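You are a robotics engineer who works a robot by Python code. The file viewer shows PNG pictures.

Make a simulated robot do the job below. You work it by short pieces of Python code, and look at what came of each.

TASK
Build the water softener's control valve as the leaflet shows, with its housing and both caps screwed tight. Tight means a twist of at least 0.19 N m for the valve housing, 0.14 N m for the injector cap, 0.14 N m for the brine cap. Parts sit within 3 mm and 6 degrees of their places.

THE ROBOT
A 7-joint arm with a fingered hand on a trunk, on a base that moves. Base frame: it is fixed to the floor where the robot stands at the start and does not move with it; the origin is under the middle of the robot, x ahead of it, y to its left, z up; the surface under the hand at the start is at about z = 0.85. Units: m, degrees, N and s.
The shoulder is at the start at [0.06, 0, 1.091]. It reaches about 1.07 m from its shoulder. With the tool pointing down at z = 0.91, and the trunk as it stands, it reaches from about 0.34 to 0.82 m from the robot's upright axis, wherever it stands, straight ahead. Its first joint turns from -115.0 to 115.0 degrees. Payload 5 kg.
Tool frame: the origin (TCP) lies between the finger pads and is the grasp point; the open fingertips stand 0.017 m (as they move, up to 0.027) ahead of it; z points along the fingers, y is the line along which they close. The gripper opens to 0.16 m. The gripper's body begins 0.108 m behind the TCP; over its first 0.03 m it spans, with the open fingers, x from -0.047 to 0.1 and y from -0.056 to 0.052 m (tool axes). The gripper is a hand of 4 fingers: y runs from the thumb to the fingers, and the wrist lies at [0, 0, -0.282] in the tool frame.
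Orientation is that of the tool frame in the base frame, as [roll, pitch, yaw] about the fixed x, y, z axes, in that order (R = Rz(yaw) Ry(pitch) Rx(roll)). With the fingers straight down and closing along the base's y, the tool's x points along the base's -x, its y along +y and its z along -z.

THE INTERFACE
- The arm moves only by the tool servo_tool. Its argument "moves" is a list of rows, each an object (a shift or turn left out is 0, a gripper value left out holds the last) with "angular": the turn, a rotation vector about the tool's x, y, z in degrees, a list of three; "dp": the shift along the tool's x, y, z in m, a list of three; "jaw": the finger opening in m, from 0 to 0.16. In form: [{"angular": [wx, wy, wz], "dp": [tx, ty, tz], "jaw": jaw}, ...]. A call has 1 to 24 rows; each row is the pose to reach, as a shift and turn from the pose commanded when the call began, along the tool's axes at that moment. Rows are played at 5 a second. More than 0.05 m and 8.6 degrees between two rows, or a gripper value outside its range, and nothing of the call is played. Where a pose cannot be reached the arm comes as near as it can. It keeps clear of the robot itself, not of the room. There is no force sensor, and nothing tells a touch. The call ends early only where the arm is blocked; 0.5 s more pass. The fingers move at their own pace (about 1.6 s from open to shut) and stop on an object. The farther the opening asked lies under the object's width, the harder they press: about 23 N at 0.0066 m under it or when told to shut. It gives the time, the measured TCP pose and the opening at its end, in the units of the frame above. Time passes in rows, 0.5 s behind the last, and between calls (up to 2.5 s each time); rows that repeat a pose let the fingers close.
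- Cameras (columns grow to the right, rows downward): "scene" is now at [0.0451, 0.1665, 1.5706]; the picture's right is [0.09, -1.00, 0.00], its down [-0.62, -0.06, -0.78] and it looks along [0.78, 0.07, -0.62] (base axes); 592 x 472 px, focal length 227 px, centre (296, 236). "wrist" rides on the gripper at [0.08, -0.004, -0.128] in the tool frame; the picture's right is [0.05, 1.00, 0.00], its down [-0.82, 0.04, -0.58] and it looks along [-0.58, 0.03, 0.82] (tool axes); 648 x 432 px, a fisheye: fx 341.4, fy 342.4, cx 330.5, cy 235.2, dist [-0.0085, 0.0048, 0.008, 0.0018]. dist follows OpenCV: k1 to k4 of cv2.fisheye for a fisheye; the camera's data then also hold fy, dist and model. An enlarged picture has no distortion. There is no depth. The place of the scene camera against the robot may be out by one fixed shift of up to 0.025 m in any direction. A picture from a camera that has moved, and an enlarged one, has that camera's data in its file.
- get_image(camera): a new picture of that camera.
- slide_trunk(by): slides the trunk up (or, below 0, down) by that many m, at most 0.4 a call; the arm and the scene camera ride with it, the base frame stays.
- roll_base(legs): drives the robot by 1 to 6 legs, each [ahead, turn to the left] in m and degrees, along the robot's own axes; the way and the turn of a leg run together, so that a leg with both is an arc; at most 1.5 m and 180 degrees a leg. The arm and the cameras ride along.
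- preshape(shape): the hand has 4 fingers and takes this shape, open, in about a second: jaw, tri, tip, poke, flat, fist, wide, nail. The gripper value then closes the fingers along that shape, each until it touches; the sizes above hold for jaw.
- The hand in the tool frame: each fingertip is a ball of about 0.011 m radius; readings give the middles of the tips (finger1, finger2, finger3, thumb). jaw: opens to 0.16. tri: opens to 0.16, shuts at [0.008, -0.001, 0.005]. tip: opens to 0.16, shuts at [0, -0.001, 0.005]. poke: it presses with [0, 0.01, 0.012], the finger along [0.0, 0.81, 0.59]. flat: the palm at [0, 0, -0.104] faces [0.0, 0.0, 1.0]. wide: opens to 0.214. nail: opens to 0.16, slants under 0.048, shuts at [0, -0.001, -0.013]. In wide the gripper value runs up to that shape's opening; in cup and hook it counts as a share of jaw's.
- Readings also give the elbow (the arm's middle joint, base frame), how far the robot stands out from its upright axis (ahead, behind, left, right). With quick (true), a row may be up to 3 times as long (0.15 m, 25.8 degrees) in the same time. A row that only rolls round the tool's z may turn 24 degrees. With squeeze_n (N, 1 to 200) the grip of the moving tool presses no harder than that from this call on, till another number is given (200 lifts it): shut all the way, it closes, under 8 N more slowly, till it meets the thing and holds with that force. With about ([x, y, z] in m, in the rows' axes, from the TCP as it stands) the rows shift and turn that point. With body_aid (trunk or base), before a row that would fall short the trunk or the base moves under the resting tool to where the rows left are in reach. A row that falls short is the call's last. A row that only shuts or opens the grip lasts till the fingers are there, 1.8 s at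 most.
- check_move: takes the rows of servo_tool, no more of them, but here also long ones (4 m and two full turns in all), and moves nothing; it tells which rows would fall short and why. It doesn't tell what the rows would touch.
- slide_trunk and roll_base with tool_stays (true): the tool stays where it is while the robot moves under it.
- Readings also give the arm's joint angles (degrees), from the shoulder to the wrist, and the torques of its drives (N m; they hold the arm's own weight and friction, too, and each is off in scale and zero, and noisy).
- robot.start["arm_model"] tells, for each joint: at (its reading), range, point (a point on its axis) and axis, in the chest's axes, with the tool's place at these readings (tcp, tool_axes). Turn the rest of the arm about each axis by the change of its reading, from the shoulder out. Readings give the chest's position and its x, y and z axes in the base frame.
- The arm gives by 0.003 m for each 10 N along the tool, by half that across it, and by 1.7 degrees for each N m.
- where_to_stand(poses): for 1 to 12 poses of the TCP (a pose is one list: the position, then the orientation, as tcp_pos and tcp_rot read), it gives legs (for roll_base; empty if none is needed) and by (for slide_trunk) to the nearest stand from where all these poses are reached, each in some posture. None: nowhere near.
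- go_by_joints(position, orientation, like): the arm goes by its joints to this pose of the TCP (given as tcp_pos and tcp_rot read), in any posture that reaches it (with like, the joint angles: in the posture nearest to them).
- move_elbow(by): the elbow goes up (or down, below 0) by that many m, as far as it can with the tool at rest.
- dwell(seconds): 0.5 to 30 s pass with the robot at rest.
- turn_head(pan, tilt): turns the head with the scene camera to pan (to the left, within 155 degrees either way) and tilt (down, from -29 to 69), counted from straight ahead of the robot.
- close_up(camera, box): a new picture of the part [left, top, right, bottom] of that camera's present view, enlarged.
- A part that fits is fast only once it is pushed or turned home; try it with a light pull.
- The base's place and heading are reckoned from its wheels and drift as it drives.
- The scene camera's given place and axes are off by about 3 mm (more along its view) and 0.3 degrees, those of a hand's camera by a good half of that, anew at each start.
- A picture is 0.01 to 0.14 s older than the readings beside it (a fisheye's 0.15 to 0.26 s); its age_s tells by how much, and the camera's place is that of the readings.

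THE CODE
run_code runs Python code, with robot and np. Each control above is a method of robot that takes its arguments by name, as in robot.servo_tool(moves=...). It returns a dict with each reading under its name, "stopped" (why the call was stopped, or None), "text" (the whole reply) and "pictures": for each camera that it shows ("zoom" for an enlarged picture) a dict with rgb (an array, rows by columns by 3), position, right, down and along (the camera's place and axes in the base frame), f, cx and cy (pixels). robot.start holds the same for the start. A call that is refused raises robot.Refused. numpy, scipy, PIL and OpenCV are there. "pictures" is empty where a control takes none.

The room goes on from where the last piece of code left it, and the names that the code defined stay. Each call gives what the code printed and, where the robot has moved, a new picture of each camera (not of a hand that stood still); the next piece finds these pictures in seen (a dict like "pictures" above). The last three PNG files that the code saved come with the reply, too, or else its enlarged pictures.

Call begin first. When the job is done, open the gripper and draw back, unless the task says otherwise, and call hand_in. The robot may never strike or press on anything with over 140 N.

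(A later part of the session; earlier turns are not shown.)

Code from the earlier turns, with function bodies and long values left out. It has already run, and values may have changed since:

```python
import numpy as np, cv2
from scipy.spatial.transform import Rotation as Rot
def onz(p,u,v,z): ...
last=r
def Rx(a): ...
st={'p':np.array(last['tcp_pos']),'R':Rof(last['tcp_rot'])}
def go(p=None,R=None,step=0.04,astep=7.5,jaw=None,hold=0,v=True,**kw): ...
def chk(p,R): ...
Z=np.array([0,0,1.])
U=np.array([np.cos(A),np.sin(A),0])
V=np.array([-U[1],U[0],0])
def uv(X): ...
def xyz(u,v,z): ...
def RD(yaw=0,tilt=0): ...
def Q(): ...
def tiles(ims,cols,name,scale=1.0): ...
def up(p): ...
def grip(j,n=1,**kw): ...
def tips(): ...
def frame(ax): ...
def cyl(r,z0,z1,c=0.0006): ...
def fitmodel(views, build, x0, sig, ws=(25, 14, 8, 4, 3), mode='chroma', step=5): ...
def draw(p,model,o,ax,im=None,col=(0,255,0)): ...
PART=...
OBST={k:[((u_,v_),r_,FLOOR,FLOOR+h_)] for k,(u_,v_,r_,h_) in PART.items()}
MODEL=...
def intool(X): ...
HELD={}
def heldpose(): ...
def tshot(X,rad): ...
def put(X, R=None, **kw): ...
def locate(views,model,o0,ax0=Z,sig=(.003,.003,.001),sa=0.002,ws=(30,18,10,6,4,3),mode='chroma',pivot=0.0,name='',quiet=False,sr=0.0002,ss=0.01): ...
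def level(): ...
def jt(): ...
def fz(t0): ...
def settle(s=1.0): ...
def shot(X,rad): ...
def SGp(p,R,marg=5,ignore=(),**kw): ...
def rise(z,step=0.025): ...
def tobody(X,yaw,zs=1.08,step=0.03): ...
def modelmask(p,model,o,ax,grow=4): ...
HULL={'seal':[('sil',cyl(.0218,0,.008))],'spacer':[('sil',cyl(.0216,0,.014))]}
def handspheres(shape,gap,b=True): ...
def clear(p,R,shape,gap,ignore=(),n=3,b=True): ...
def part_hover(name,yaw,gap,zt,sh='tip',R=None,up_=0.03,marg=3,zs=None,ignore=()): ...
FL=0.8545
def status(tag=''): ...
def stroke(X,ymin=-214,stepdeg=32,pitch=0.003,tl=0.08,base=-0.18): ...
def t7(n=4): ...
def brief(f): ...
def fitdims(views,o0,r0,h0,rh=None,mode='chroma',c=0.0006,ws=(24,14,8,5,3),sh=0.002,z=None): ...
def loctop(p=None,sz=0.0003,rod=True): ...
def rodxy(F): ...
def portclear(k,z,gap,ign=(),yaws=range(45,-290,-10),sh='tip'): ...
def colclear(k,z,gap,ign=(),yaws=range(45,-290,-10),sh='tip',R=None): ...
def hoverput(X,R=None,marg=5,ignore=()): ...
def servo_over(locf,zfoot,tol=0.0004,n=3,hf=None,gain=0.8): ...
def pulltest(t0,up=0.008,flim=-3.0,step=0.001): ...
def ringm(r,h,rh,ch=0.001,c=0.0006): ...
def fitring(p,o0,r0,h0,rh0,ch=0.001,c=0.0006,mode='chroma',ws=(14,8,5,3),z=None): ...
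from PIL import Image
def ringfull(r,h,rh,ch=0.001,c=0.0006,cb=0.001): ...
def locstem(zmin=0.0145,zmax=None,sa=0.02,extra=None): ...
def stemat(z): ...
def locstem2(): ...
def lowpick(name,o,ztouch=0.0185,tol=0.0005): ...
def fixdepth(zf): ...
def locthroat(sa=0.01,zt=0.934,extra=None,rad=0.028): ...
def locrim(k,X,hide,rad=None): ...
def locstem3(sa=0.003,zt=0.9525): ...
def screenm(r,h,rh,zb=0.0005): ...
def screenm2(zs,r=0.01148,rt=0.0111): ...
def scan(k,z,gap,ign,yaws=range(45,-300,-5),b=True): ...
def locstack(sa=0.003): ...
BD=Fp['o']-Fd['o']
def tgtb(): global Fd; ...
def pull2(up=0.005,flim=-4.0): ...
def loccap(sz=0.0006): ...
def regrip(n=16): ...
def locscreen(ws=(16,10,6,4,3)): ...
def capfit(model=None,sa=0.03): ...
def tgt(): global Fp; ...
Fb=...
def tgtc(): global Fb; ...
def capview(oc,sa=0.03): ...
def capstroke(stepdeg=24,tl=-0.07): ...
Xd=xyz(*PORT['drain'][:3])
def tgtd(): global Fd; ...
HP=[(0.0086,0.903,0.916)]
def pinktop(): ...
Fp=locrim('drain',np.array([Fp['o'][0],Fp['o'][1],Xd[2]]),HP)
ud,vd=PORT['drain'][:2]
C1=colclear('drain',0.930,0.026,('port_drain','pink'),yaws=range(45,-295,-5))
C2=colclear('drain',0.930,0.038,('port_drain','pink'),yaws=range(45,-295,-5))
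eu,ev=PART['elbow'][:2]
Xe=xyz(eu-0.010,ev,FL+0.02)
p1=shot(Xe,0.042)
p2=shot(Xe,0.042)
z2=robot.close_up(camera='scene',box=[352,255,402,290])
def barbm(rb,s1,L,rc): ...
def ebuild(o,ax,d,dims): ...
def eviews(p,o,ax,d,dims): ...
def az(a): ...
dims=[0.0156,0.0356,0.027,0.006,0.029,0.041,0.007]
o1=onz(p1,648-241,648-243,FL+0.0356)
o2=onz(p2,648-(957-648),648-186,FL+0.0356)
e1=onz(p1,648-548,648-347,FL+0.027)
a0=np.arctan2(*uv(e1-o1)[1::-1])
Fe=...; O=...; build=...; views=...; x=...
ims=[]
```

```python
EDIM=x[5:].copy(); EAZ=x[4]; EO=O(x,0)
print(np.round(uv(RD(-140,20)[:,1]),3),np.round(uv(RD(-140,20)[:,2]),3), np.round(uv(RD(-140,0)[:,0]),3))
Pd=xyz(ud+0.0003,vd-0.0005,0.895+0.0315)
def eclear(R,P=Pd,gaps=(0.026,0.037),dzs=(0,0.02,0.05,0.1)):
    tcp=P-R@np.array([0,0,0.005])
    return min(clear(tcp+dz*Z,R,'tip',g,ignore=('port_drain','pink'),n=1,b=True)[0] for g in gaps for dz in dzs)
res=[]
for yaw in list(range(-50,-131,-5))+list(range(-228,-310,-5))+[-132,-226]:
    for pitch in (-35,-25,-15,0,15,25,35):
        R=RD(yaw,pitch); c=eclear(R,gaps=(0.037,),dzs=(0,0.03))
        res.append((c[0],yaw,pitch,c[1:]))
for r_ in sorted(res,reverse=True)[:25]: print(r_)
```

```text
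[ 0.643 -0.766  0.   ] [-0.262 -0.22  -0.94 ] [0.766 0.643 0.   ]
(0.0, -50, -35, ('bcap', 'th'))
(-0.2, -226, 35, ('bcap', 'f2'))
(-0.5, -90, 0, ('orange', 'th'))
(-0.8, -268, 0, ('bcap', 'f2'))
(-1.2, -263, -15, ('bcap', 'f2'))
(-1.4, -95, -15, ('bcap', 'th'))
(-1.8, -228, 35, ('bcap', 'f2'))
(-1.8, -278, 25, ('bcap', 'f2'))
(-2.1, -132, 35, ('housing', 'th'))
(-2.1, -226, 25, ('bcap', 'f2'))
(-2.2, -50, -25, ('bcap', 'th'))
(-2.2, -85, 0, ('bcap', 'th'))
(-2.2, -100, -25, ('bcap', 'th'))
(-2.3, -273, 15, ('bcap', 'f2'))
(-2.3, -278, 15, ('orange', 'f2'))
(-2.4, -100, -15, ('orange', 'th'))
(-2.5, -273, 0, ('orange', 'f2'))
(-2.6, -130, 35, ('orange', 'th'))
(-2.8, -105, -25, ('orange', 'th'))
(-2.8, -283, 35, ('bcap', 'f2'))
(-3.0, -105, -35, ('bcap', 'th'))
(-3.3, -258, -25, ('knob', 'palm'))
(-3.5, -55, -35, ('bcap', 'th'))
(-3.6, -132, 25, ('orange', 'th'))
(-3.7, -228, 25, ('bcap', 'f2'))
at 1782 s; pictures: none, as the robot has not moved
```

```python
S,lab=handspheres('tip',0.037,False)
for n_ in ('f2','th'): print(n_,np.round(S[lab==n_]*1000,1).tolist())
res=[]
for yaw in list(range(-45,-136,-10))+list(range(-225,-316,-10))+[-90,-270]:
    for pitch in (-25,0,25):
        for roll in (-30,-20,-10,10,20,30):
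            R=RD(yaw,pitch)@Rx(roll); c=eclear(R,gaps=(0.037,),dzs=(0,0.03))
            res.append((c[0],yaw,pitch,roll,c[1:]))
for r_ in sorted(res,reverse=True)[:25]: print(r_)
```

```text
f2 [[0.0, 28.5, 6.0, 10.5], [0.0, 35.0, 0.9, 12.0], [0.0, 41.5, -4.1, 12.5], [0.0, 48.0, -9.2, 13.0], [0.0, 48.0, -9.2, 13.0], [0.0, 50.8, -17.3, 13.0], [0.0, 53.7, -25.5, 13.0], [0.0, 56.6, -33.6, 13.0], [0.0, 59.4, -41.8, 13.0], [0.0, 62.3, -49.9, 13.0], [0.0, 62.3, -49.9, 13.0], [0.0, 57.8, -60.9, 13.2], [0.0, 53.4, -71.9, 13.4], [0.0, 48.9, -83.0, 13.6], [0.0, 44.5, -94.0, 13.8], [0.0, 40.0, -105.0, 14.0]]
th [[0.0, -30.5, 4.0, 13.0], [0.0, -34.9, -1.9, 12.3], [0.0, -39.3, -7.7, 13.2], [0.0, -43.6, -13.6, 14.0], [0.0, -43.6, -13.6, 14.0], [0.0, -48.1, -21.0, 14.4], [0.0, -52.6, -28.5, 14.8], [0.0, -57.1, -36.0, 15.2], [0.0, -61.6, -43.4, 15.6], [0.0, -66.1, -50.9, 16.0], [0.0, -66.1, -50.9, 16.0], [0.0, -60.1, -61.9, 15.8], [0.0, -54.1, -72.9, 15.6], [0.0, -48.1, -84.0, 15.4], [0.0, -42.0, -95.0, 15.2], [0.0, -36.0, -106.0, 15.0]]
(8.7, -225, 25, -20, ('bcap', 'f2'))
(8.4, -135, 25, 20, ('orange', 'th'))
(7.2, -90, 0, 20, ('orange', 'th'))
(6.9, -45, -25, 20, ('body', 'f1b'))
(6.6, -85, 0, 20, ('bcap', 'th'))
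(6.5, -45, -25, 10, ('bcap', 'th'))
(6.5, -105, -25, 30, ('body', 'f2'))
(6.5, -115, -25, 30, ('body', 'f2'))
(6.3, -55, -25, 20, ('bcap', 'th'))
(6.3, -65, -25, 30, ('body', 'f2'))
(6.2, -75, -25, 30, ('bcap', 'th'))
(6.0, -115, 25, 30, ('orange', 'th'))
(5.8, -55, -25, 30, ('body', 'f1b'))
(5.8, -125, 25, 30, ('body', 'f2'))
(5.8, -135, 25, 30, ('body', 'f2'))
(5.5, -95, -25, 30, ('bcap', 'th'))
(5.3, -125, -25, 30, ('orange', 'th'))
(5.2, -285, 25, -30, ('body', 'th'))
(5.1, -85, -25, 30, ('bcap', 'th'))
(5.1, -90, -25, 30, ('bcap', 'th'))
(5.1, -95, 0, 20, ('orange', 'th'))
(5.1, -295, 25, -30, ('body', 'th'))
(5.0, -45, 0, 20, ('bcap', 'th'))
(5.0, -85, 0, 30, ('body', 'f2'))
(5.0, -90, 0, 30, ('body', 'f2'))
at 1782 s; pictures: none, as the robot has not moved
```

```python
r_,h_,zb,rb,s1,L,rc=EDIM
ymid=(L-r_)/2   # TCP offset from the body axis toward the barb
def etcp(o,a,zc=zb): return o+az(a)*ymid+(zc+0.006)*Z
ypick=np.degrees(EAZ)-90-360; print(ypick,ymid)
T1=etcp(EO,EAZ)
for dz in (0,0.02,0.05,0.1,0.15,0.2):
    print(dz,clear(T1+dz*Z,RD(ypick),'tip',0.068,ignore=('elbow','barb'),n=2), clear(etcp(xyz(ud,vd,0.895),np.radians(-89.7))+dz*Z,RD(-179.7),'tip',0.064,ignore=('pink','port_drain'),n=3))
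rise(1.02)
SGp(xyz(0.67,-0.22,1.02),RD(-120),v=False)
SGp(xyz(0.67,-0.22,1.02),RD(-220),v=False); Q()
chk(xyz(0.67,-0.22,1.02),RD(ypick))
```

```text
-284.0136752345854 0.012739453171813488
0 [(28.3, 'cups', 'th'), (56.5, 'rimN', 'f1')] [(14.3, 'housing', 'th'), (16.5, 'body', 'th'), (24.0, 'orange', 'th')]
0.02 [(41.0, 'cups', 'th'), (55.1, 'leaf', 'cam')] [(14.6, 'housing', 'th'), (24.0, 'knob', 'th'), (24.0, 'orange', 'th')]
0.05 [(48.1, 'leaf', 'cam'), (65.9, 'cups', 'th')] [(24.8, 'knob', 'th'), (25.7, 'housing', 'th'), (32.2, 'orange', 'th')]
0.1 [(42.8, 'leaf', 'cam'), (112.5, 'cups', 'th')] [(44.3, 'knob', 'th'), (49.4, 'housing', 'th'), (58.9, 'piston', 'th')]
0.15 [(61.5, 'leaf', 'cam'), (161.0, 'cups', 'th')] [(69.8, 'knob', 'th'), (82.1, 'housing', 'th'), (83.9, 'piston', 'th')]
0.2 [(99.7, 'leaf', 'cam'), (200.1, 'housing', 'th')] [(106.8, 'knob', 'th'), (118.7, 'piston', 'th'), (125.5, 'housing', 'th')]
q [-50.9, 36.1, -47.1, 100.9, 13.0, 66.6, 103.5] elbow [ 0.3241 -0.1893  1.4871]
at 1790 s; pictures: scene, wrist
```

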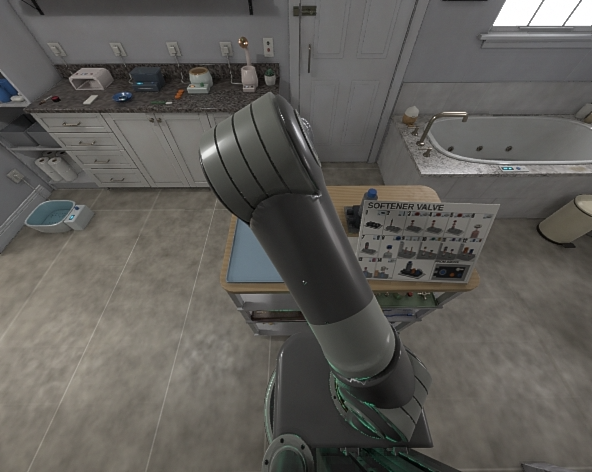

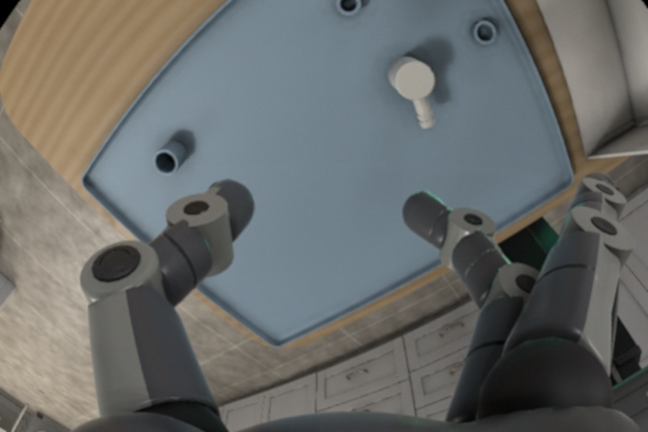

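```python
z2=robot.close_up(camera='scene',box=[352,252,402,290])
Image.fromarray(np.clip(z2['pictures']['zoom']['rgb']*1.5,0,255).astype(np.uint8)).save('a.png')
z3=robot.close_up(camera='scene',box=[428,255,474,288])
Image.fromarray(np.clip(z3['pictures']['zoom']['rgb']*1.5,0,255).astype(np.uint8)).save('b.png')
print(chk(xyz(0.67,-0.22,1.02),RD(ypick)))
print(chk(T1,RD(ypick)))
```

```text
every row is in reach
fingertips at the last pose, as now bent (base frame): [[0.565, 0.146, 1.035], [0.627, 0.204, 1.013], [0.542, 0.202, 1.035], [0.713, 0.239, 1.016]]
every row is in reach
fingertips at the last pose, as now bent (base frame): [[0.593, 0.078, 0.904], [0.655, 0.136, 0.882], [0.57, 0.133, 0.904], [0.741, 0.17, 0.885]]
at 1790 s; pictures: scene, wrist, a.png, b.png
```

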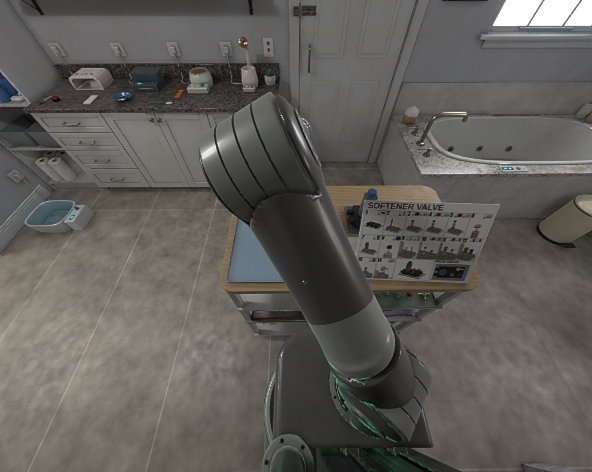

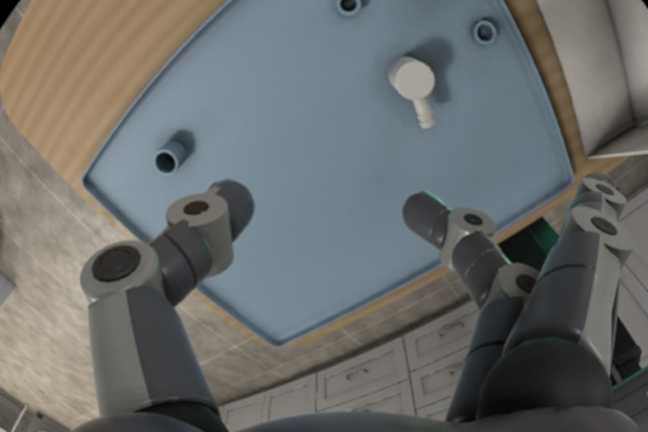

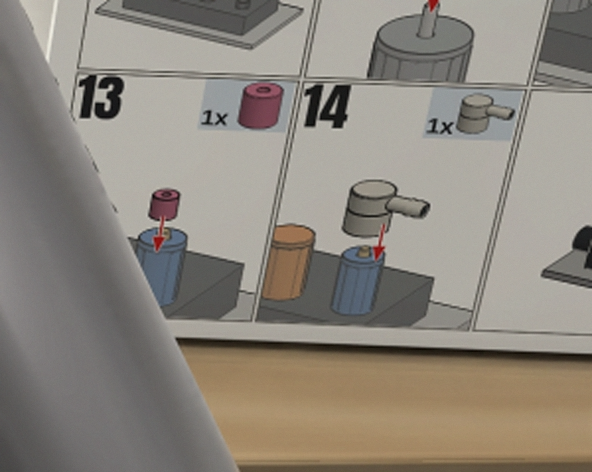

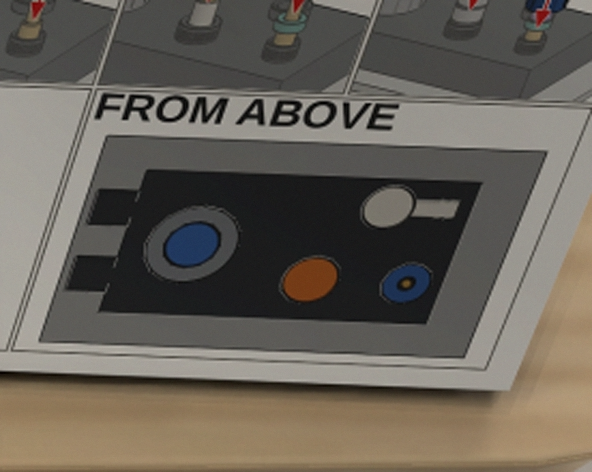

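```python
SGp(xyz(0.67,-0.22,1.02),RD(ypick),v=False); Q()
SGp(T1+0.08*Z,RD(ypick),v=False)
SGp(T1+0.03*Z,RD(ypick),marg=3,ignore=('elbow','barb'),step=0.02,v=False); Q()
def efit(o,ax,d,sz=0.0002,sa=0.002,sd=0.05,ws=((16,10,6),(5,3)),extra=None,sxy=0.002):
    """pose of the elbow: foot o, axis ax, barb direction d"""
    p=shot(o+0.02*ax+0.010*d,0.042)
    if extra is not None: p['mask']=p['mask']|extra(p)
    ax0=np.array(ax,float); d0=np.array(d,float); c0=o+0.028*ax0
    def pose(x):
        Rr=Rot.from_rotvec(x[3]*U+x[4]*V+x[5]*Z).as_matrix(); a=Rr@ax0
        return c0+x[:3]-0.028*a,a,Rr@d0
    x=np.zeros(6); x0=np.zeros(6)
    for w in ws:
        views=eviews(p,*pose(x),EDIM)
        # keep the prior at the start pose
        sig=np.array([sxy,sxy,sz,sa,sa,sd])
        xs=x.copy()
        def build(y,j): return ebuild(*pose(y+xs),EDIM)[j]
        F=fitmodel(views,build,np.zeros(6),sig,ws=w,mode='chroma',step=4); x=F['x']+xs
    o,ax,d=pose(x); B,K=ebuild(o,ax,d,EDIM)
    im=draw(views[0],*B); im=draw(views[1],*K,im=im)
    F.update(o=o,ax=ax,d=d,vis=[im[::-1,::-1]],az=np.degrees(np.arctan2(d@V,d@U)))
    print('elbow o',np.round(uv(o)*1000,2),'tilt',np.round(np.degrees(uv(ax)[:2]),2),'az %.2f'%F['az'],'sd',np.round(np.r_[F['sd'][:3]*1000,np.degrees(F['sd'][3:])],2),'inl %.2f n %d'%(F['inl'],F['n']))
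    return F
Fe=efit(EO,Z,az(EAZ),ws=((28,18,10),(8,5,3)))
tiles(Fe['vis'],1,'a.png'); status()
```

```text
q [-60.5, 45.3, -63.5, 100.7, 24.2, 75.3, 155.2] elbow [ 0.3155 -0.1295  1.45  ]
q [-51.7, 50.2, -56.7, 109.5, 37.7, 61.4, 144.8] elbow [ 0.3614 -0.1414  1.4219]
elbow o [ 664.2  -295.24  854.94] tilt [-0.25  0.2 ] az 166.43 sd [0.03 0.06 0.11 0.09 0.08 0.1 ] inl 0.97 n 290
 yaw -284 z 919.0 err [-0.1  3.2 -1.5] [-0.   0.  -0.2] T [ -1.91 -23.38 -11.42  -8.98   0.01   0.51  -0.2 ] gap 0.0691
at 1796 s; pictures: scene, wrist, a.png
```

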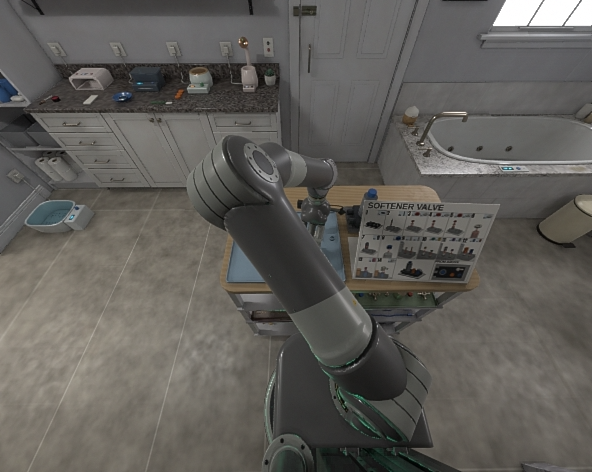

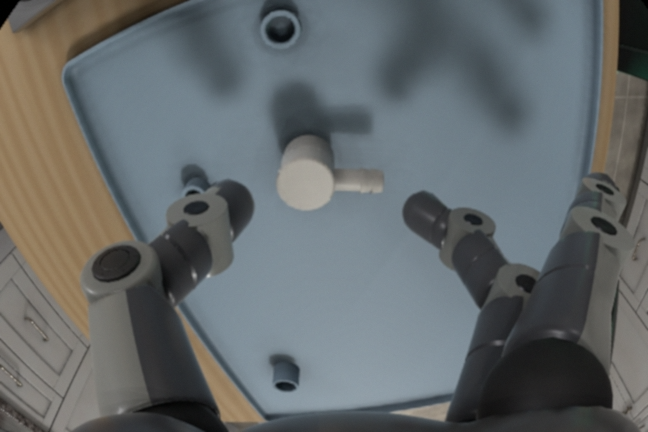

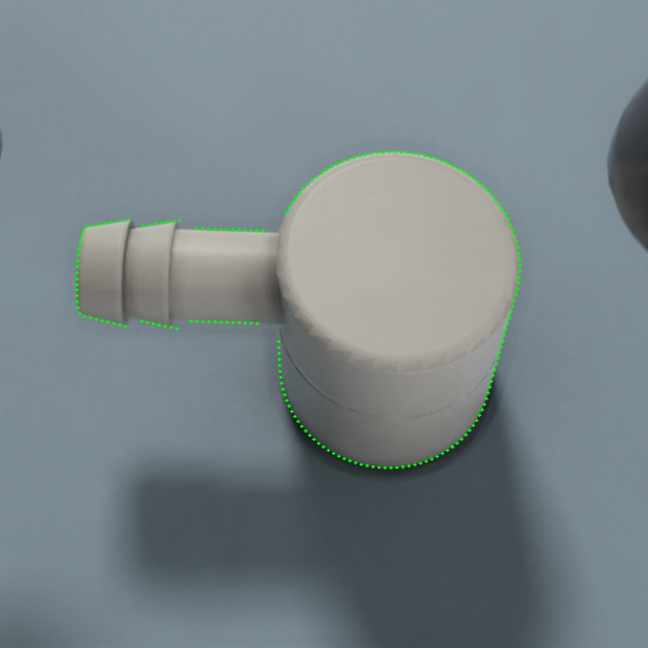

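```python
def eo(F): return np.array([F['o'][0],F['o'][1],FL])
a=np.radians(Fe['az']); ypick=Fe['az']-450
go(etcp(eo(Fe),a),RD(ypick),step=0.007,v=False)
for it in range(3):
    Fe=efit(eo(Fe),Z,Fe['d']); a=np.radians(Fe['az'])
    e=st['R'].T@(etcp(Fe['o'],a)-st['p']); print('e',np.round(e*1000,2),'barb end',np.round(intool(Fe['o']+zb*Z+L*Fe['d'])*1000,2))
    if abs(e[0])<0.0006 and abs(e[1])<0.001: break
    if it<2: go(st['p']+0.8*st['R']@np.array([e[0],e[1],0]),v=False)
tips(); tiles(Fe['vis'],1,'a.png'); status()
```

```text
elbow o [ 663.59 -295.53  854.39] tilt [-0.37  0.18] az 166.12 sd [0.03 0.06 0.09 0.09 0.08 0.1 ] inl 0.98 n 294
e [0.35 0.53 0.11] barb end [ 0.2  28.87  6.61]
gap 0.0691 [[29.1, 124.8, -15.0], [-0.4, 45.2, 6.8], [-30.3, 124.8, -14.5], [0.0, -46.8, 4.0]]
 yaw -284 z 889.0 err [0.4 2.6 0.1] [-0.1  0.3 -0.3] T [ -2.09 -23.77 -11.3   -8.17   0.09   0.45  -0.21] gap 0.0691
at 1798 s; pictures: scene, wrist, a.png
```

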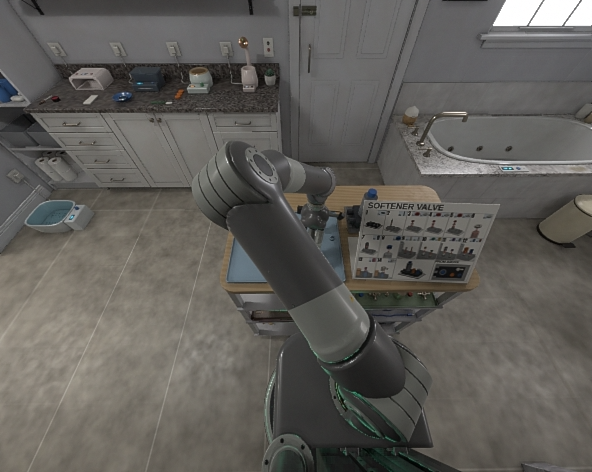

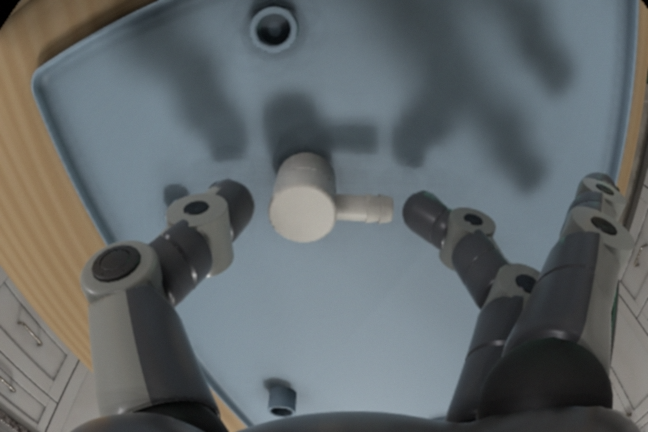

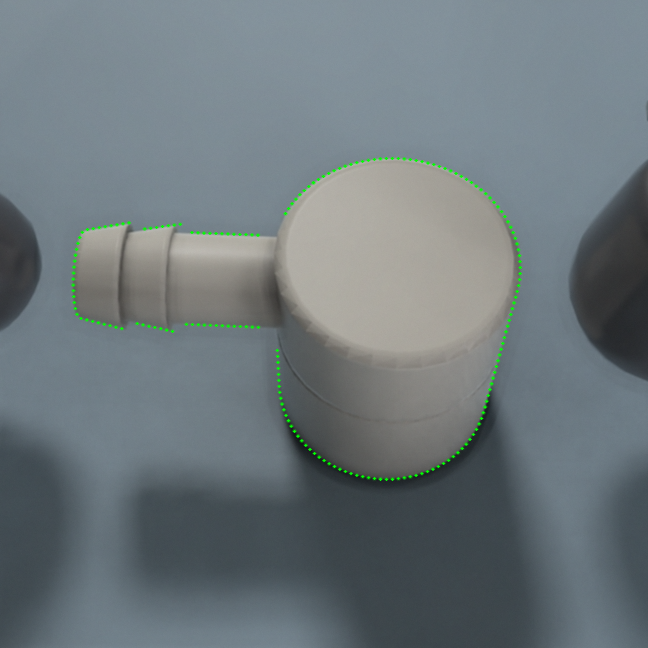

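```python
grip(0.0,2,squeeze_n=10); settle(); tips()
Fa=efit(Fe['o'],Z,Fe['d'],sa=0.05)
def eset(F):
    HELD.update(name='elbow',o=intool(F['o']),ax=st['R'].T@F['ax'],d=st['R'].T@F['d'],part='elbow',zg=0.029)
    print('  in hand tilt',np.round(np.degrees(HELD['ax'][:2]),2),'barb',np.round(np.degrees(HELD['d'][[0,2]]),2),'foot',np.round(HELD['o']*1000,2))
def eheld(**kw):
    o,ax=heldpose(); F=efit(o,ax,st['R']@HELD['d'],**{'sa':0.05,'sxy':0.001,**kw}); return F
eset(Fa)
MODEL['elbow']=[('sil',cyl(r_,0,h_,0.0008))]; HULL['elbow']=[('sil',cyl(r_+0.0005,-0.0003,h_+0.0004))]
PART['elbow']=(eu,ev,r_,h_)
if abs(last['finger_gap']-0.052)<0.004:
    OBST.pop('elbow',None); OBST.pop('barb',None)
    go(st['p']+0.012*Z,step=0.004,v=False); tips()
    Fb2=eheld(sz=0.0005); eset(Fb2)
    tiles([Fa['vis'][0],Fb2['vis'][0]],2,'a.png'); status()
else: tiles(Fa['vis'],1,'a.png')
```

```text
gap 0.0515 [[29.8, 94.6, 4.0], [-0.3, 34.9, 5.4], [-29.7, 99.7, 3.1], [0.3, -38.7, 4.0]]
elbow o [ 664.78 -295.81  854.63] tilt [0.05 0.73] az 166.06 sd [0.06 0.14 0.17 0.24 0.18 0.18] inl 0.97 n 221
  in hand tilt [-0.73  0.12] barb [-0.37  0.82] foot [  0.42 -13.43  34.34]
gap 0.0515 [[29.8, 94.6, 4.0], [-0.3, 34.9, 5.4], [-29.8, 95.7, 4.0], [0.3, -38.7, 4.0]]
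elbow o [ 664.84 -295.77  866.65] tilt [-0.1   0.41] az 165.93 sd [0.08 0.2  0.25 0.31 0.19 0.2 ] inl 0.99 n 225
  in hand tilt [-0.38  0.19] barb [-0.51  0.89] foot [  0.37 -13.48  34.33]
 yaw -284 z 901.0 err [-0.6  2.8 -0.4] [-0.1  0.3 -0.3] T [ -1.98 -24.1  -11.01  -8.71   0.06   0.47  -0.19] gap 0.0515
at 1803 s; pictures: scene, wrist, a.png
```

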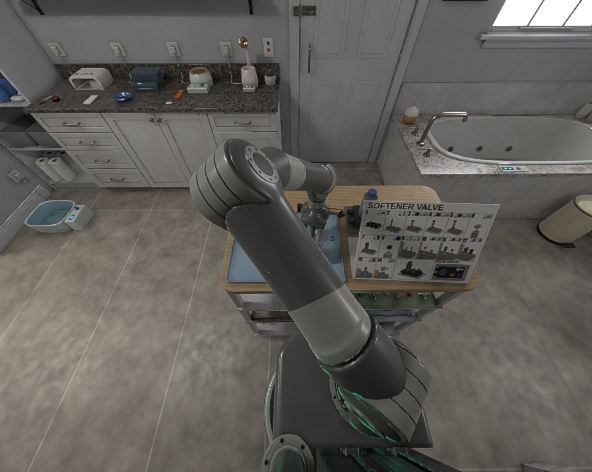

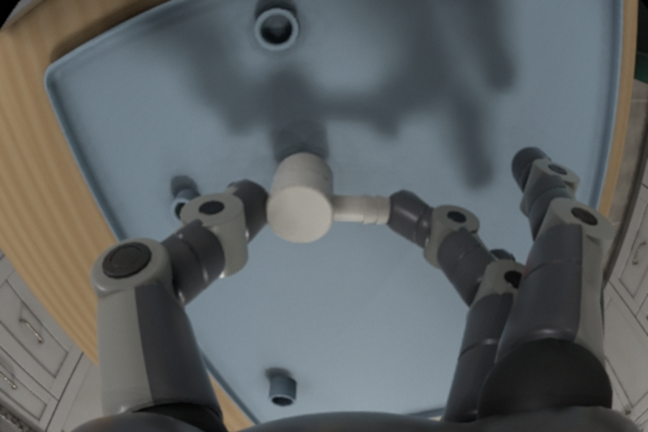

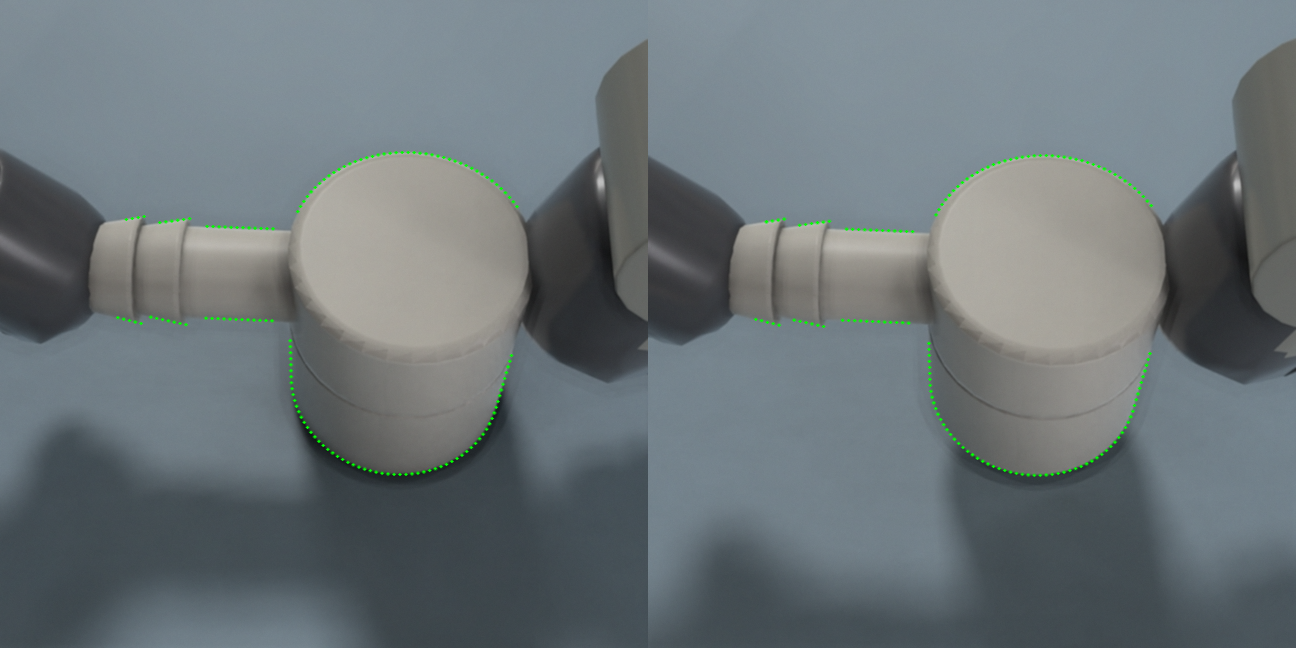

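```python
rise(1.0)
SGp(xyz(0.70,-0.25,1.05),st['R'],v=False)
tobody(Xd,-180,zs=1.11)
hoverput(np.array([Xd[0],Xd[1],0.955]))
Fh=eheld(); eset(Fh)
Fp=locrim('drain',np.array([Fp['o'][0],Fp['o'][1],Xd[2]]),HP)
pw=shot(xyz(0.80,-0.60,0.895),0.10)
tiles([Fp['vis'][0],Fh['vis'][0]],2,'a.png'); Image.fromarray(pw['rgb']).save('b.png'); status(); Q()
```

```text
elbow o [ 797.93 -624.31  955.52] tilt [-0.26  0.01] az -90.22 sd [0.14 0.09 0.18 0.19 0.28 0.19] inl 0.84 n 232
  in hand tilt [-0.64  0.18] barb [-0.21  0.88] foot [  0.94 -13.22  33.8 ]
drain o [ 797.66 -624.68  902.68] tilt [-0.01 -0.  ] dr 0.06 s 0.007 sd [0.05 0.02 0.1  0.11 0.11] inl 0.95 n 136
 yaw -180 z 989.4 err [-0.1  0.9 -1.2] [-0.1  0.1 -0.4] T [ -2.17 -34.31  -7.06 -15.3    0.05   0.32  -0.23] gap 0.0511
q [7.6, 56.4, -30.2, 60.4, 2.5, 82.5, 31.4] elbow [ 0.4789 -0.4307  1.3762]
at 1816 s; pictures: scene, wrist, a.png, b.png
```

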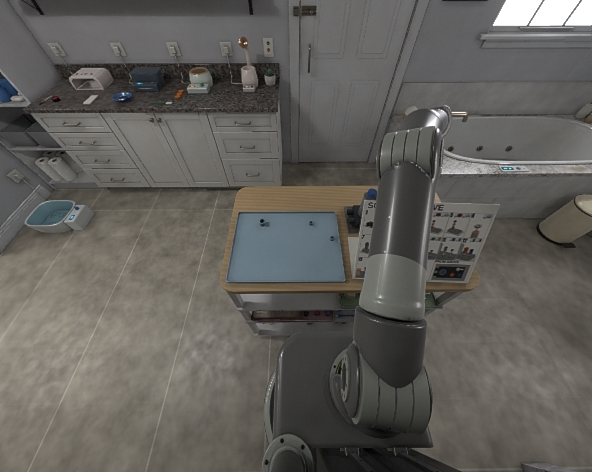

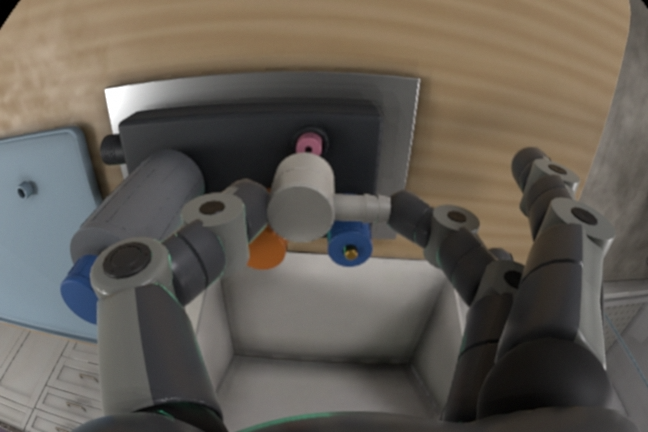

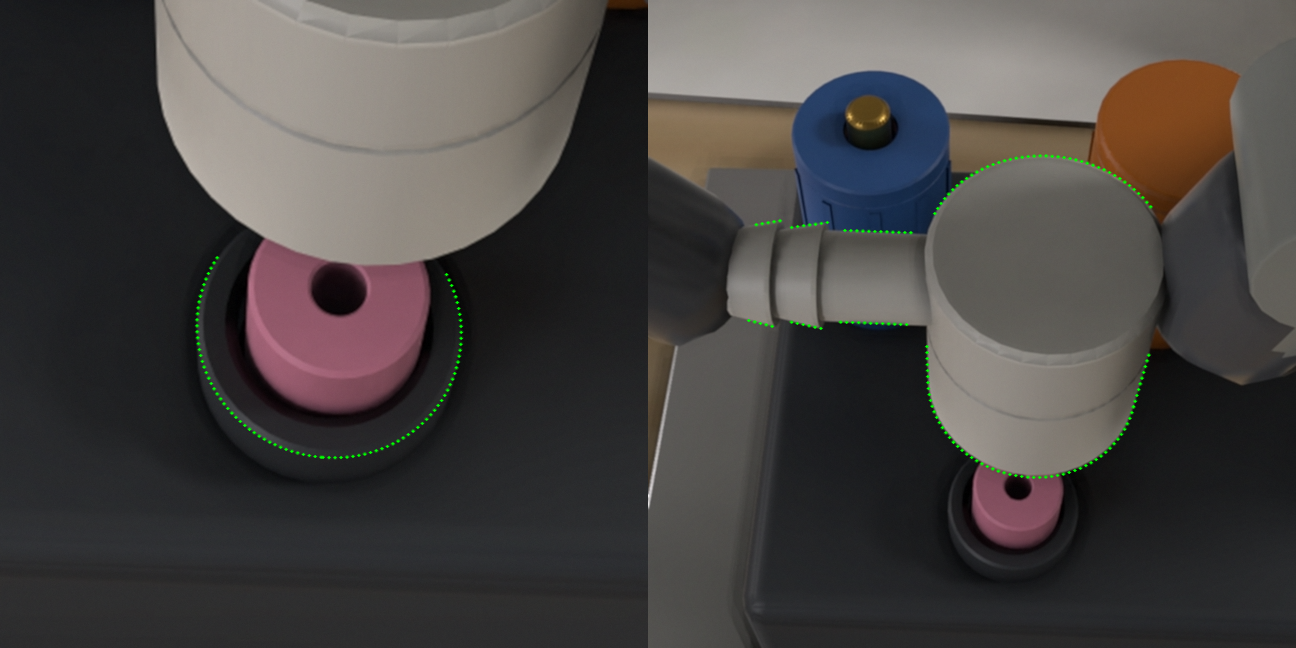

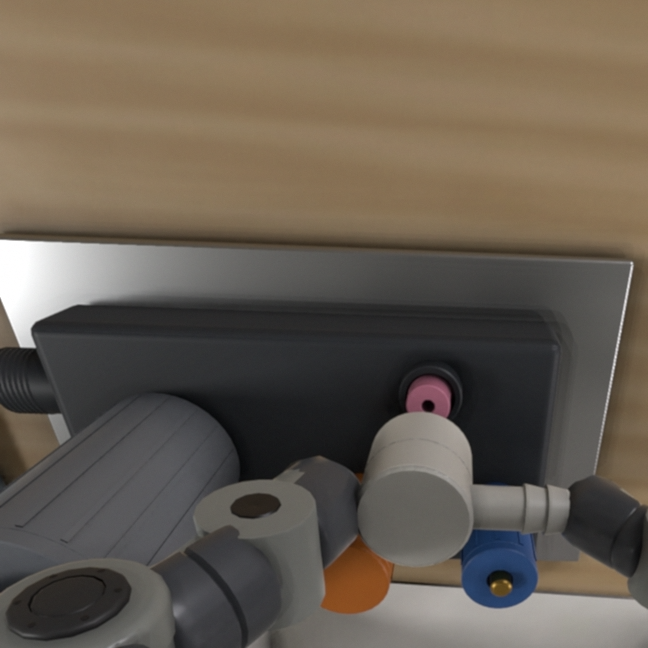

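```python
for (a_,b_,z_) in (((5,240),(632,262),0.854),((36,328),(555,346),0.895)):
    A=uv(onz(pw,*a_,z_)); B_e=uv(onz(pw,*b_,z_)); print('edge az',np.degrees(np.arctan2(B_e[1]-A[1],B_e[0]-A[0])),A,B_e)
fixdepth(0.0343)
def emask(p):
    o,ax=heldpose(); d=st['R']@HELD['d']
    return modelmask(p,[('sil',[(0.0075,0.01),(0.0075,0.043)])],o+0.0285*ax,d,8)
def locb():
    global Fb
    ob=Fb['o'].copy(); ob[2]=0.8965
    p2=tshot(ob+0.044*Z,0.026); p2['mask']=p2['mask']|emask(p2)|modelmask(p2,[('sil',cyl(0.0052,0.0485,0.06))],ob,Z,8)
    m=[('sil',MODEL['bcap'][0][1],{'zmin':0.044})]
    Fb=locate(p2,m,ob,sig=(0.002,0.002,0.0001),sa=0.001,pivot=0.048,name='bcap',ws=(20,12,8,5,3),sr=0.0001,ss=0.0005)
    return Fb
put(np.array([Fp['o'][0],Fp['o'][1],0.925])+0.0003*U,level(),step=0.01,v=False)
Fh=eheld(); eset(Fh); fixdepth(0.0343)
Fp=locrim('drain',Fp['o'],HP); print('rim - foot',np.round(uv(Fp['o']-heldpose()[0])*1000,2))
Fb={'o':Fp['o']+BD}; Fb=locb(); DB=Fp['o']-Fb['o']; DB[2]=0; print('drain - bcap',uv(DB)*1000)
tiles([Fp['vis'][0],Fb['vis'][0],Fh['vis'][0]],3,'a.png',0.7); status()
```

```text
edge az -89.04930345958975 [ 0.837  -0.4499  0.854 ] [ 0.8413 -0.7055  0.854 ]
edge az -89.21507519704234 [ 0.8145 -0.4778  0.895 ] [ 0.8171 -0.6713  0.895 ]
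elbow o [ 798.33 -624.79  925.75] tilt [-0.39 -0.04] az -89.96 sd [0.14 0.09 0.18 0.16 0.28 0.19] inl 0.84 n 235
  in hand tilt [-1.03  0.22] barb [0.05 0.91] foot [  1.06 -13.13  33.55]
drain o [ 797.39 -625.12  902.68] tilt [-0.  0.] dr 0.03 s 0.004 sd [0.08 0.03 0.1  0.11 0.11] inl 0.99 n 91
rim - foot [ -0.56  -0.37 -22.32]
bcap o [ 743.02 -654.18  896.48] tilt [ 0. -0.] dr -0.17 s -0.000 sd [0.11 0.02 0.1  0.06 0.06] inl 0.98 n 107
drain - bcap [54.3703 29.0615  0.    ]
 yaw -180 z 959.3 err [-0.3  2.4  0.2] [ 0.1 -0.1 -0.4] T [ -2.15 -34.54  -6.69 -15.46   0.06   0.31  -0.21] gap 0.0511
at 1818 s; pictures: scene, wrist, a.png
```

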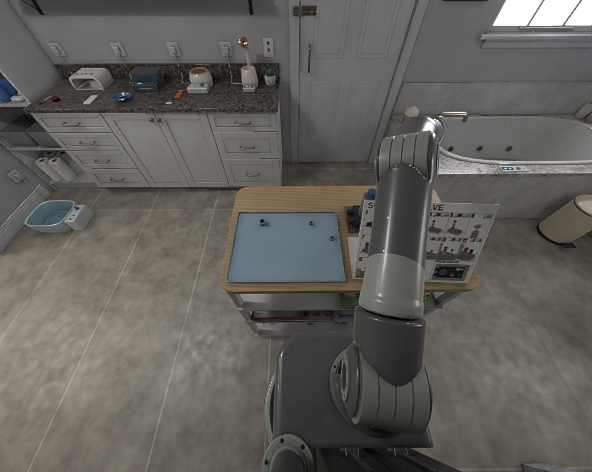

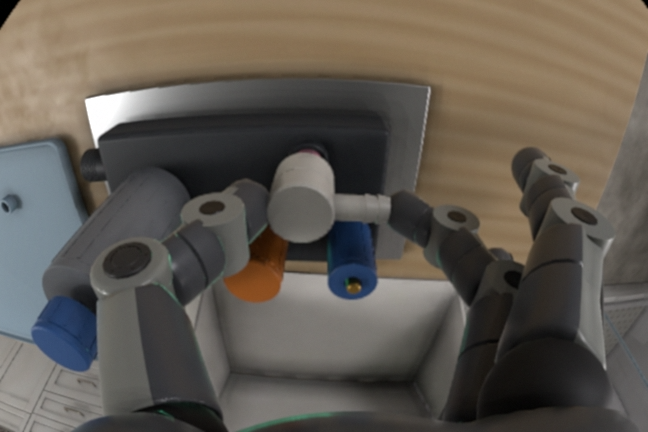

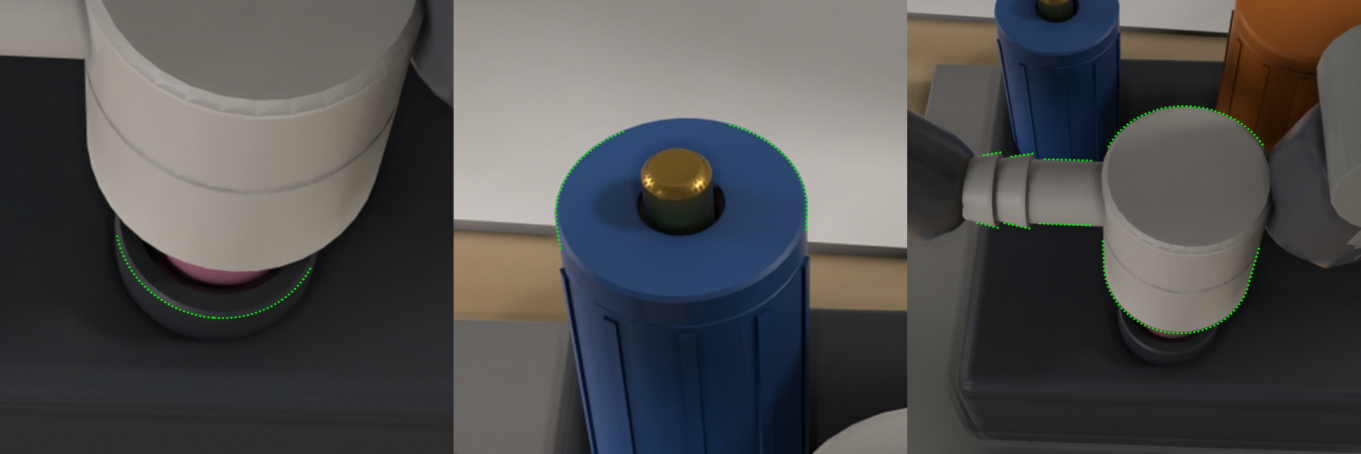

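```python
status()
print(HELD)
```

```text
 yaw -180 z 959.3 err [-0.3  2.4  0.2] [ 0.1 -0.1 -0.4] T [ -2.15 -34.54  -6.69 -15.46   0.06   0.31  -0.21] gap 0.0511
{'name': 'elbow', 'o': array([ 0.0007, -0.0132,  0.0343]), 'ax': array([-0.018 ,  0.0038, -0.9998]), 'd': array([0.0009, 0.9999, 0.0159]), 'part': 'elbow', 'zg': 0.029}
at 1818 s; pictures: none, as the robot has not moved
```

```python
from PIL import Image
w=robot.get_image(camera='wrist')['pictures']['wrist']; s=robot.get_image(camera='scene')['pictures']['scene']
Image.fromarray(w['rgb']).save('w.png'); Image.fromarray(s['rgb']).save('s.png')
print(st['p'],last['tcp_pos'],last['tcp_rot'])
```

```text
[ 1.0204 -0.0418  0.9593] [1.0188, -0.0401, 0.9595] [179.8, 0.5, 35.9]
at 1818 s; pictures: w.png, s.png
```

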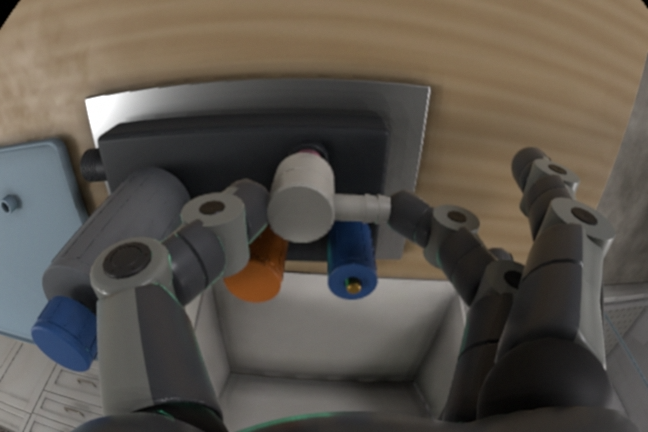

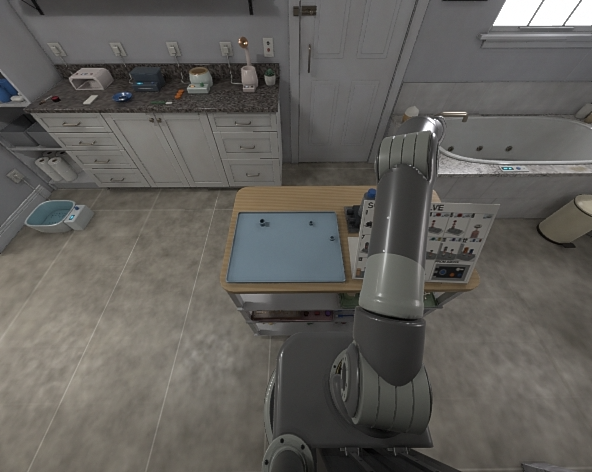

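```python
print(OBST)
print(uv(Fp['o'])*1000, uv(Fb['o'])*1000, uv(DB)*1000 if len(DB)==3 else DB)
```

```text
{'cups': [((np.float64(0.7401808193913856), np.float64(-0.07724841796291936)), 0.015, 0.8538, 0.8788), ((np.float64(0.7409198332963275), np.float64(-0.28838534086049833)), 0.0105, 0.8538, 0.8648), ((np.float64(0.6611947872942698), np.float64(-0.37247652712104484)), 0.0115, 0.8538, 0.8658)], 'port_main': [((np.float64(0.7644659418350945), np.float64(-0.5152137198786247)), 0.0228, 0.89, np.float64(0.9150124441861002))], 'port_inj': [((np.float64(0.7426383403240078), np.float64(-0.5941286955519168)), 0.0133, 0.89, np.float64(0.9069624487353612))], 'port_brine': [((np.float64(0.7429174041957752), np.float64(-0.6529282755439949)), 0.011, 0.89, np.float64(0.9068551355921743))], 'port_drain': [((np.float64(0.7973611833827499), np.float64(-0.6240474277297576)), 0.013, 0.89, np.float64(0.9026764351517447))], 'piston': [((np.float64(0.7644659418350945), np.float64(-0.5152137198786247)), 0.004, 0.989, 1.021)], 'housing': [((np.float64(0.7644659418350945), np.float64(-0.5152137198786247)), 0.0277, 0.895, 0.999)], 'knob': [((np.float64(0.7644659418350945), np.float64(-0.5162137198786247)), 0.0172, 1.004, 1.0255)], 'stem': [((np.float64(0.7429174041957752), np.float64(-0.6529282755439949)), 0.0062, 0.895, 0.9185), ((np.float64(0.7429174041957752), np.float64(-0.6529282755439949)), 0.0042, 0.895, 0.9525)], 'bcap': [((np.float64(0.7429174041957752), np.float64(-0.6529282755439949)), 0.0152, 0.895, 0.9455)], 'orange': [((np.float64(0.7426383403240078), np.float64(-0.5941286955519168)), 0.0176, 0.895, 0.9495)], 'pink': [((np.float64(0.7973611833827499), np.float64(-0.6240474277297576)), 0.0083, 0.895, 0.913)]}
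[ 797.3933 -625.1207  902.6814] [ 743.023  -654.1822  896.4825] [54.3703 29.0615  0.    ]
at 1818 s; pictures: none, as the robot has not moved
```

```python
print(clear(st['p'],st['R'],'tip',0.051,ignore=('pink','port_drain'),n=4))
print(clear(st['p']-0.03*Z,st['R'],'tip',0.051,ignore=('pink','port_drain'),n=4))
Fe=eheld()
print(HP)
Fp=locrim('drain',Fp['o'],HP)
Fb=locb()
o,ax=heldpose()
print('foot',uv(o)*1000,'fit foot',uv(Fe['o'])*1000,'rim',uv(Fp['o'])*1000,'via cap',uv(Fb['o']+DB)*1000)
tiles([Fe['vis'][0],Fp['vis'][0] if isinstance(Fp['vis'],list) else Fp['vis']],'t.png') if False else None
```

```text
[(20.4, 'housing', 'th'), (25.1, 'orange', 'th'), (27.8, 'knob', 'th'), (33.4, 'bcap', 'f2')]
[(16.2, 'body', 'th'), (18.1, 'housing', 'th'), (23.9, 'orange', 'th'), (32.6, 'bcap', 'f2')]
elbow o [ 798.35 -624.79  925.76] tilt [-0.38 -0.04] az -89.95 sd [0.14 0.09 0.18 0.16 0.28 0.19] inl 0.83 n 235
[(0.0086, 0.903, 0.916)]
drain o [ 797.4  -625.12  902.68] tilt [-0. -0.] dr 0.03 s 0.004 sd [0.08 0.03 0.1  0.11 0.11] inl 0.98 n 92
bcap o [ 743.02 -654.18  896.48] tilt [ 0. -0.] dr -0.17 s -0.000 sd [0.11 0.02 0.1  0.06 0.06] inl 0.98 n 109
foot [ 797.952  -624.7506  925.0003] fit foot [ 798.3503 -624.7936  925.7633] rim [ 797.3969 -625.1208  902.6836] via cap [ 797.3914 -625.1221  896.4827]
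at 1818 s; pictures: 2582_zoom.png, 2583_zoom.png, 2584_zoom.png
```

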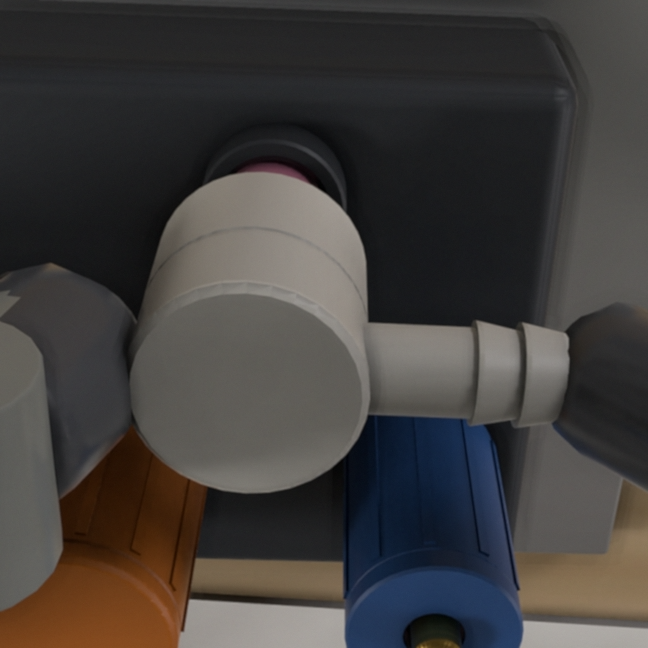

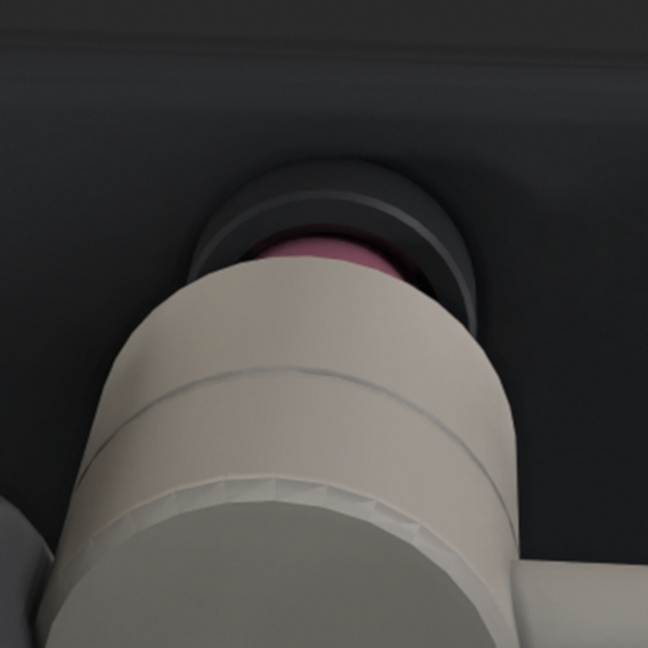

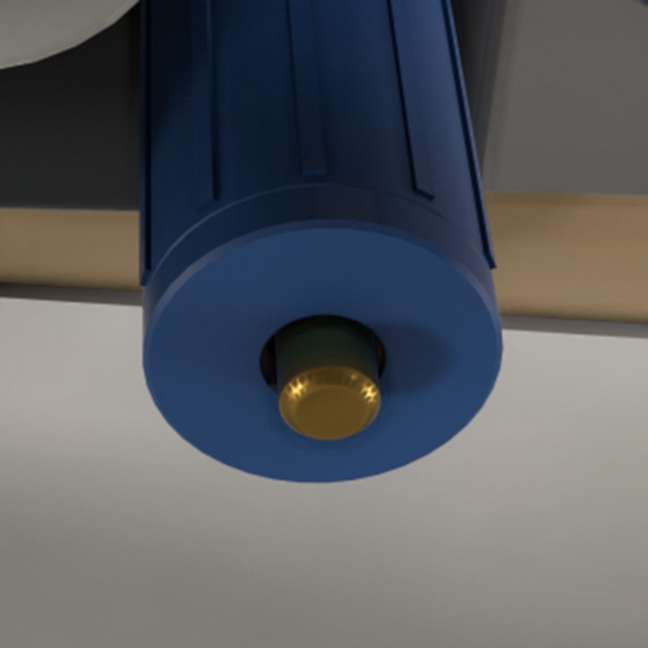

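```python
o,ax=heldpose()
Rn=Rot.from_rotvec(np.radians(0.7)*Z).as_matrix()@st['R']
tgt=Fp['o']+0.0001*U
settle(); t0=jt()
put(np.array([tgt[0],tgt[1],0.916]),Rn,step=0.004,v=False); status(); print('F',fz(t0))
put(np.array([tgt[0],tgt[1],0.911]),Rn,step=0.003,v=False); status(); print('F',fz(t0))
put(np.array([tgt[0],tgt[1],0.907]),Rn,step=0.003,v=False); status(); print('F',fz(t0))
Fe=eheld(); Fb=locb()
o,ax=heldpose()
print('foot',uv(o)*1000,'fit foot',uv(Fe['o'])*1000,'via cap',uv(Fb['o']+DB)*1000)
```

```text
yaw -179 z 950.3 err [-0.2  2.  -0.7] [ 0.   0.1 -0. ] T [ -2.24 -34.97  -6.29 -14.42   0.16   0.19  -0.12] gap 0.0511
F 0.09075685678182972
 yaw -179 z 945.3 err [-1.5  3.6 -0.7] [-0.1  0.   0. ] T [ -1.8  -34.66  -6.24 -15.3    0.1    0.23  -0.15] gap 0.0511
F -0.05005022202302271
 yaw -179 z 941.3 err [-0.8  2.  -0.3] [-0.1  0.   0. ] T [ -1.81 -35.21  -7.01 -14.26   0.1    0.2   -0.15] gap 0.0511
F -0.10540266681198923
elbow o [ 797.85 -625.19  907.76] tilt [-0.25  0.02] az -89.19 sd [0.14 0.09 0.19 0.16 0.28 0.2 ] inl 0.83 n 235
bcap o [ 742.2  -654.42  896.49] tilt [ 0.   -0.01] dr -0.11 s -0.000 sd [0.12 0.03 0.1  0.06 0.06] inl 0.98 n 106
foot [ 797.4969 -625.1208  907.    ] fit foot [ 797.8521 -625.1865  907.7554] via cap [ 796.5745 -625.3596  896.4896]
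at 1821 s; pictures: scene, wrist, 2589_zoom.png, 2590_zoom.png
```

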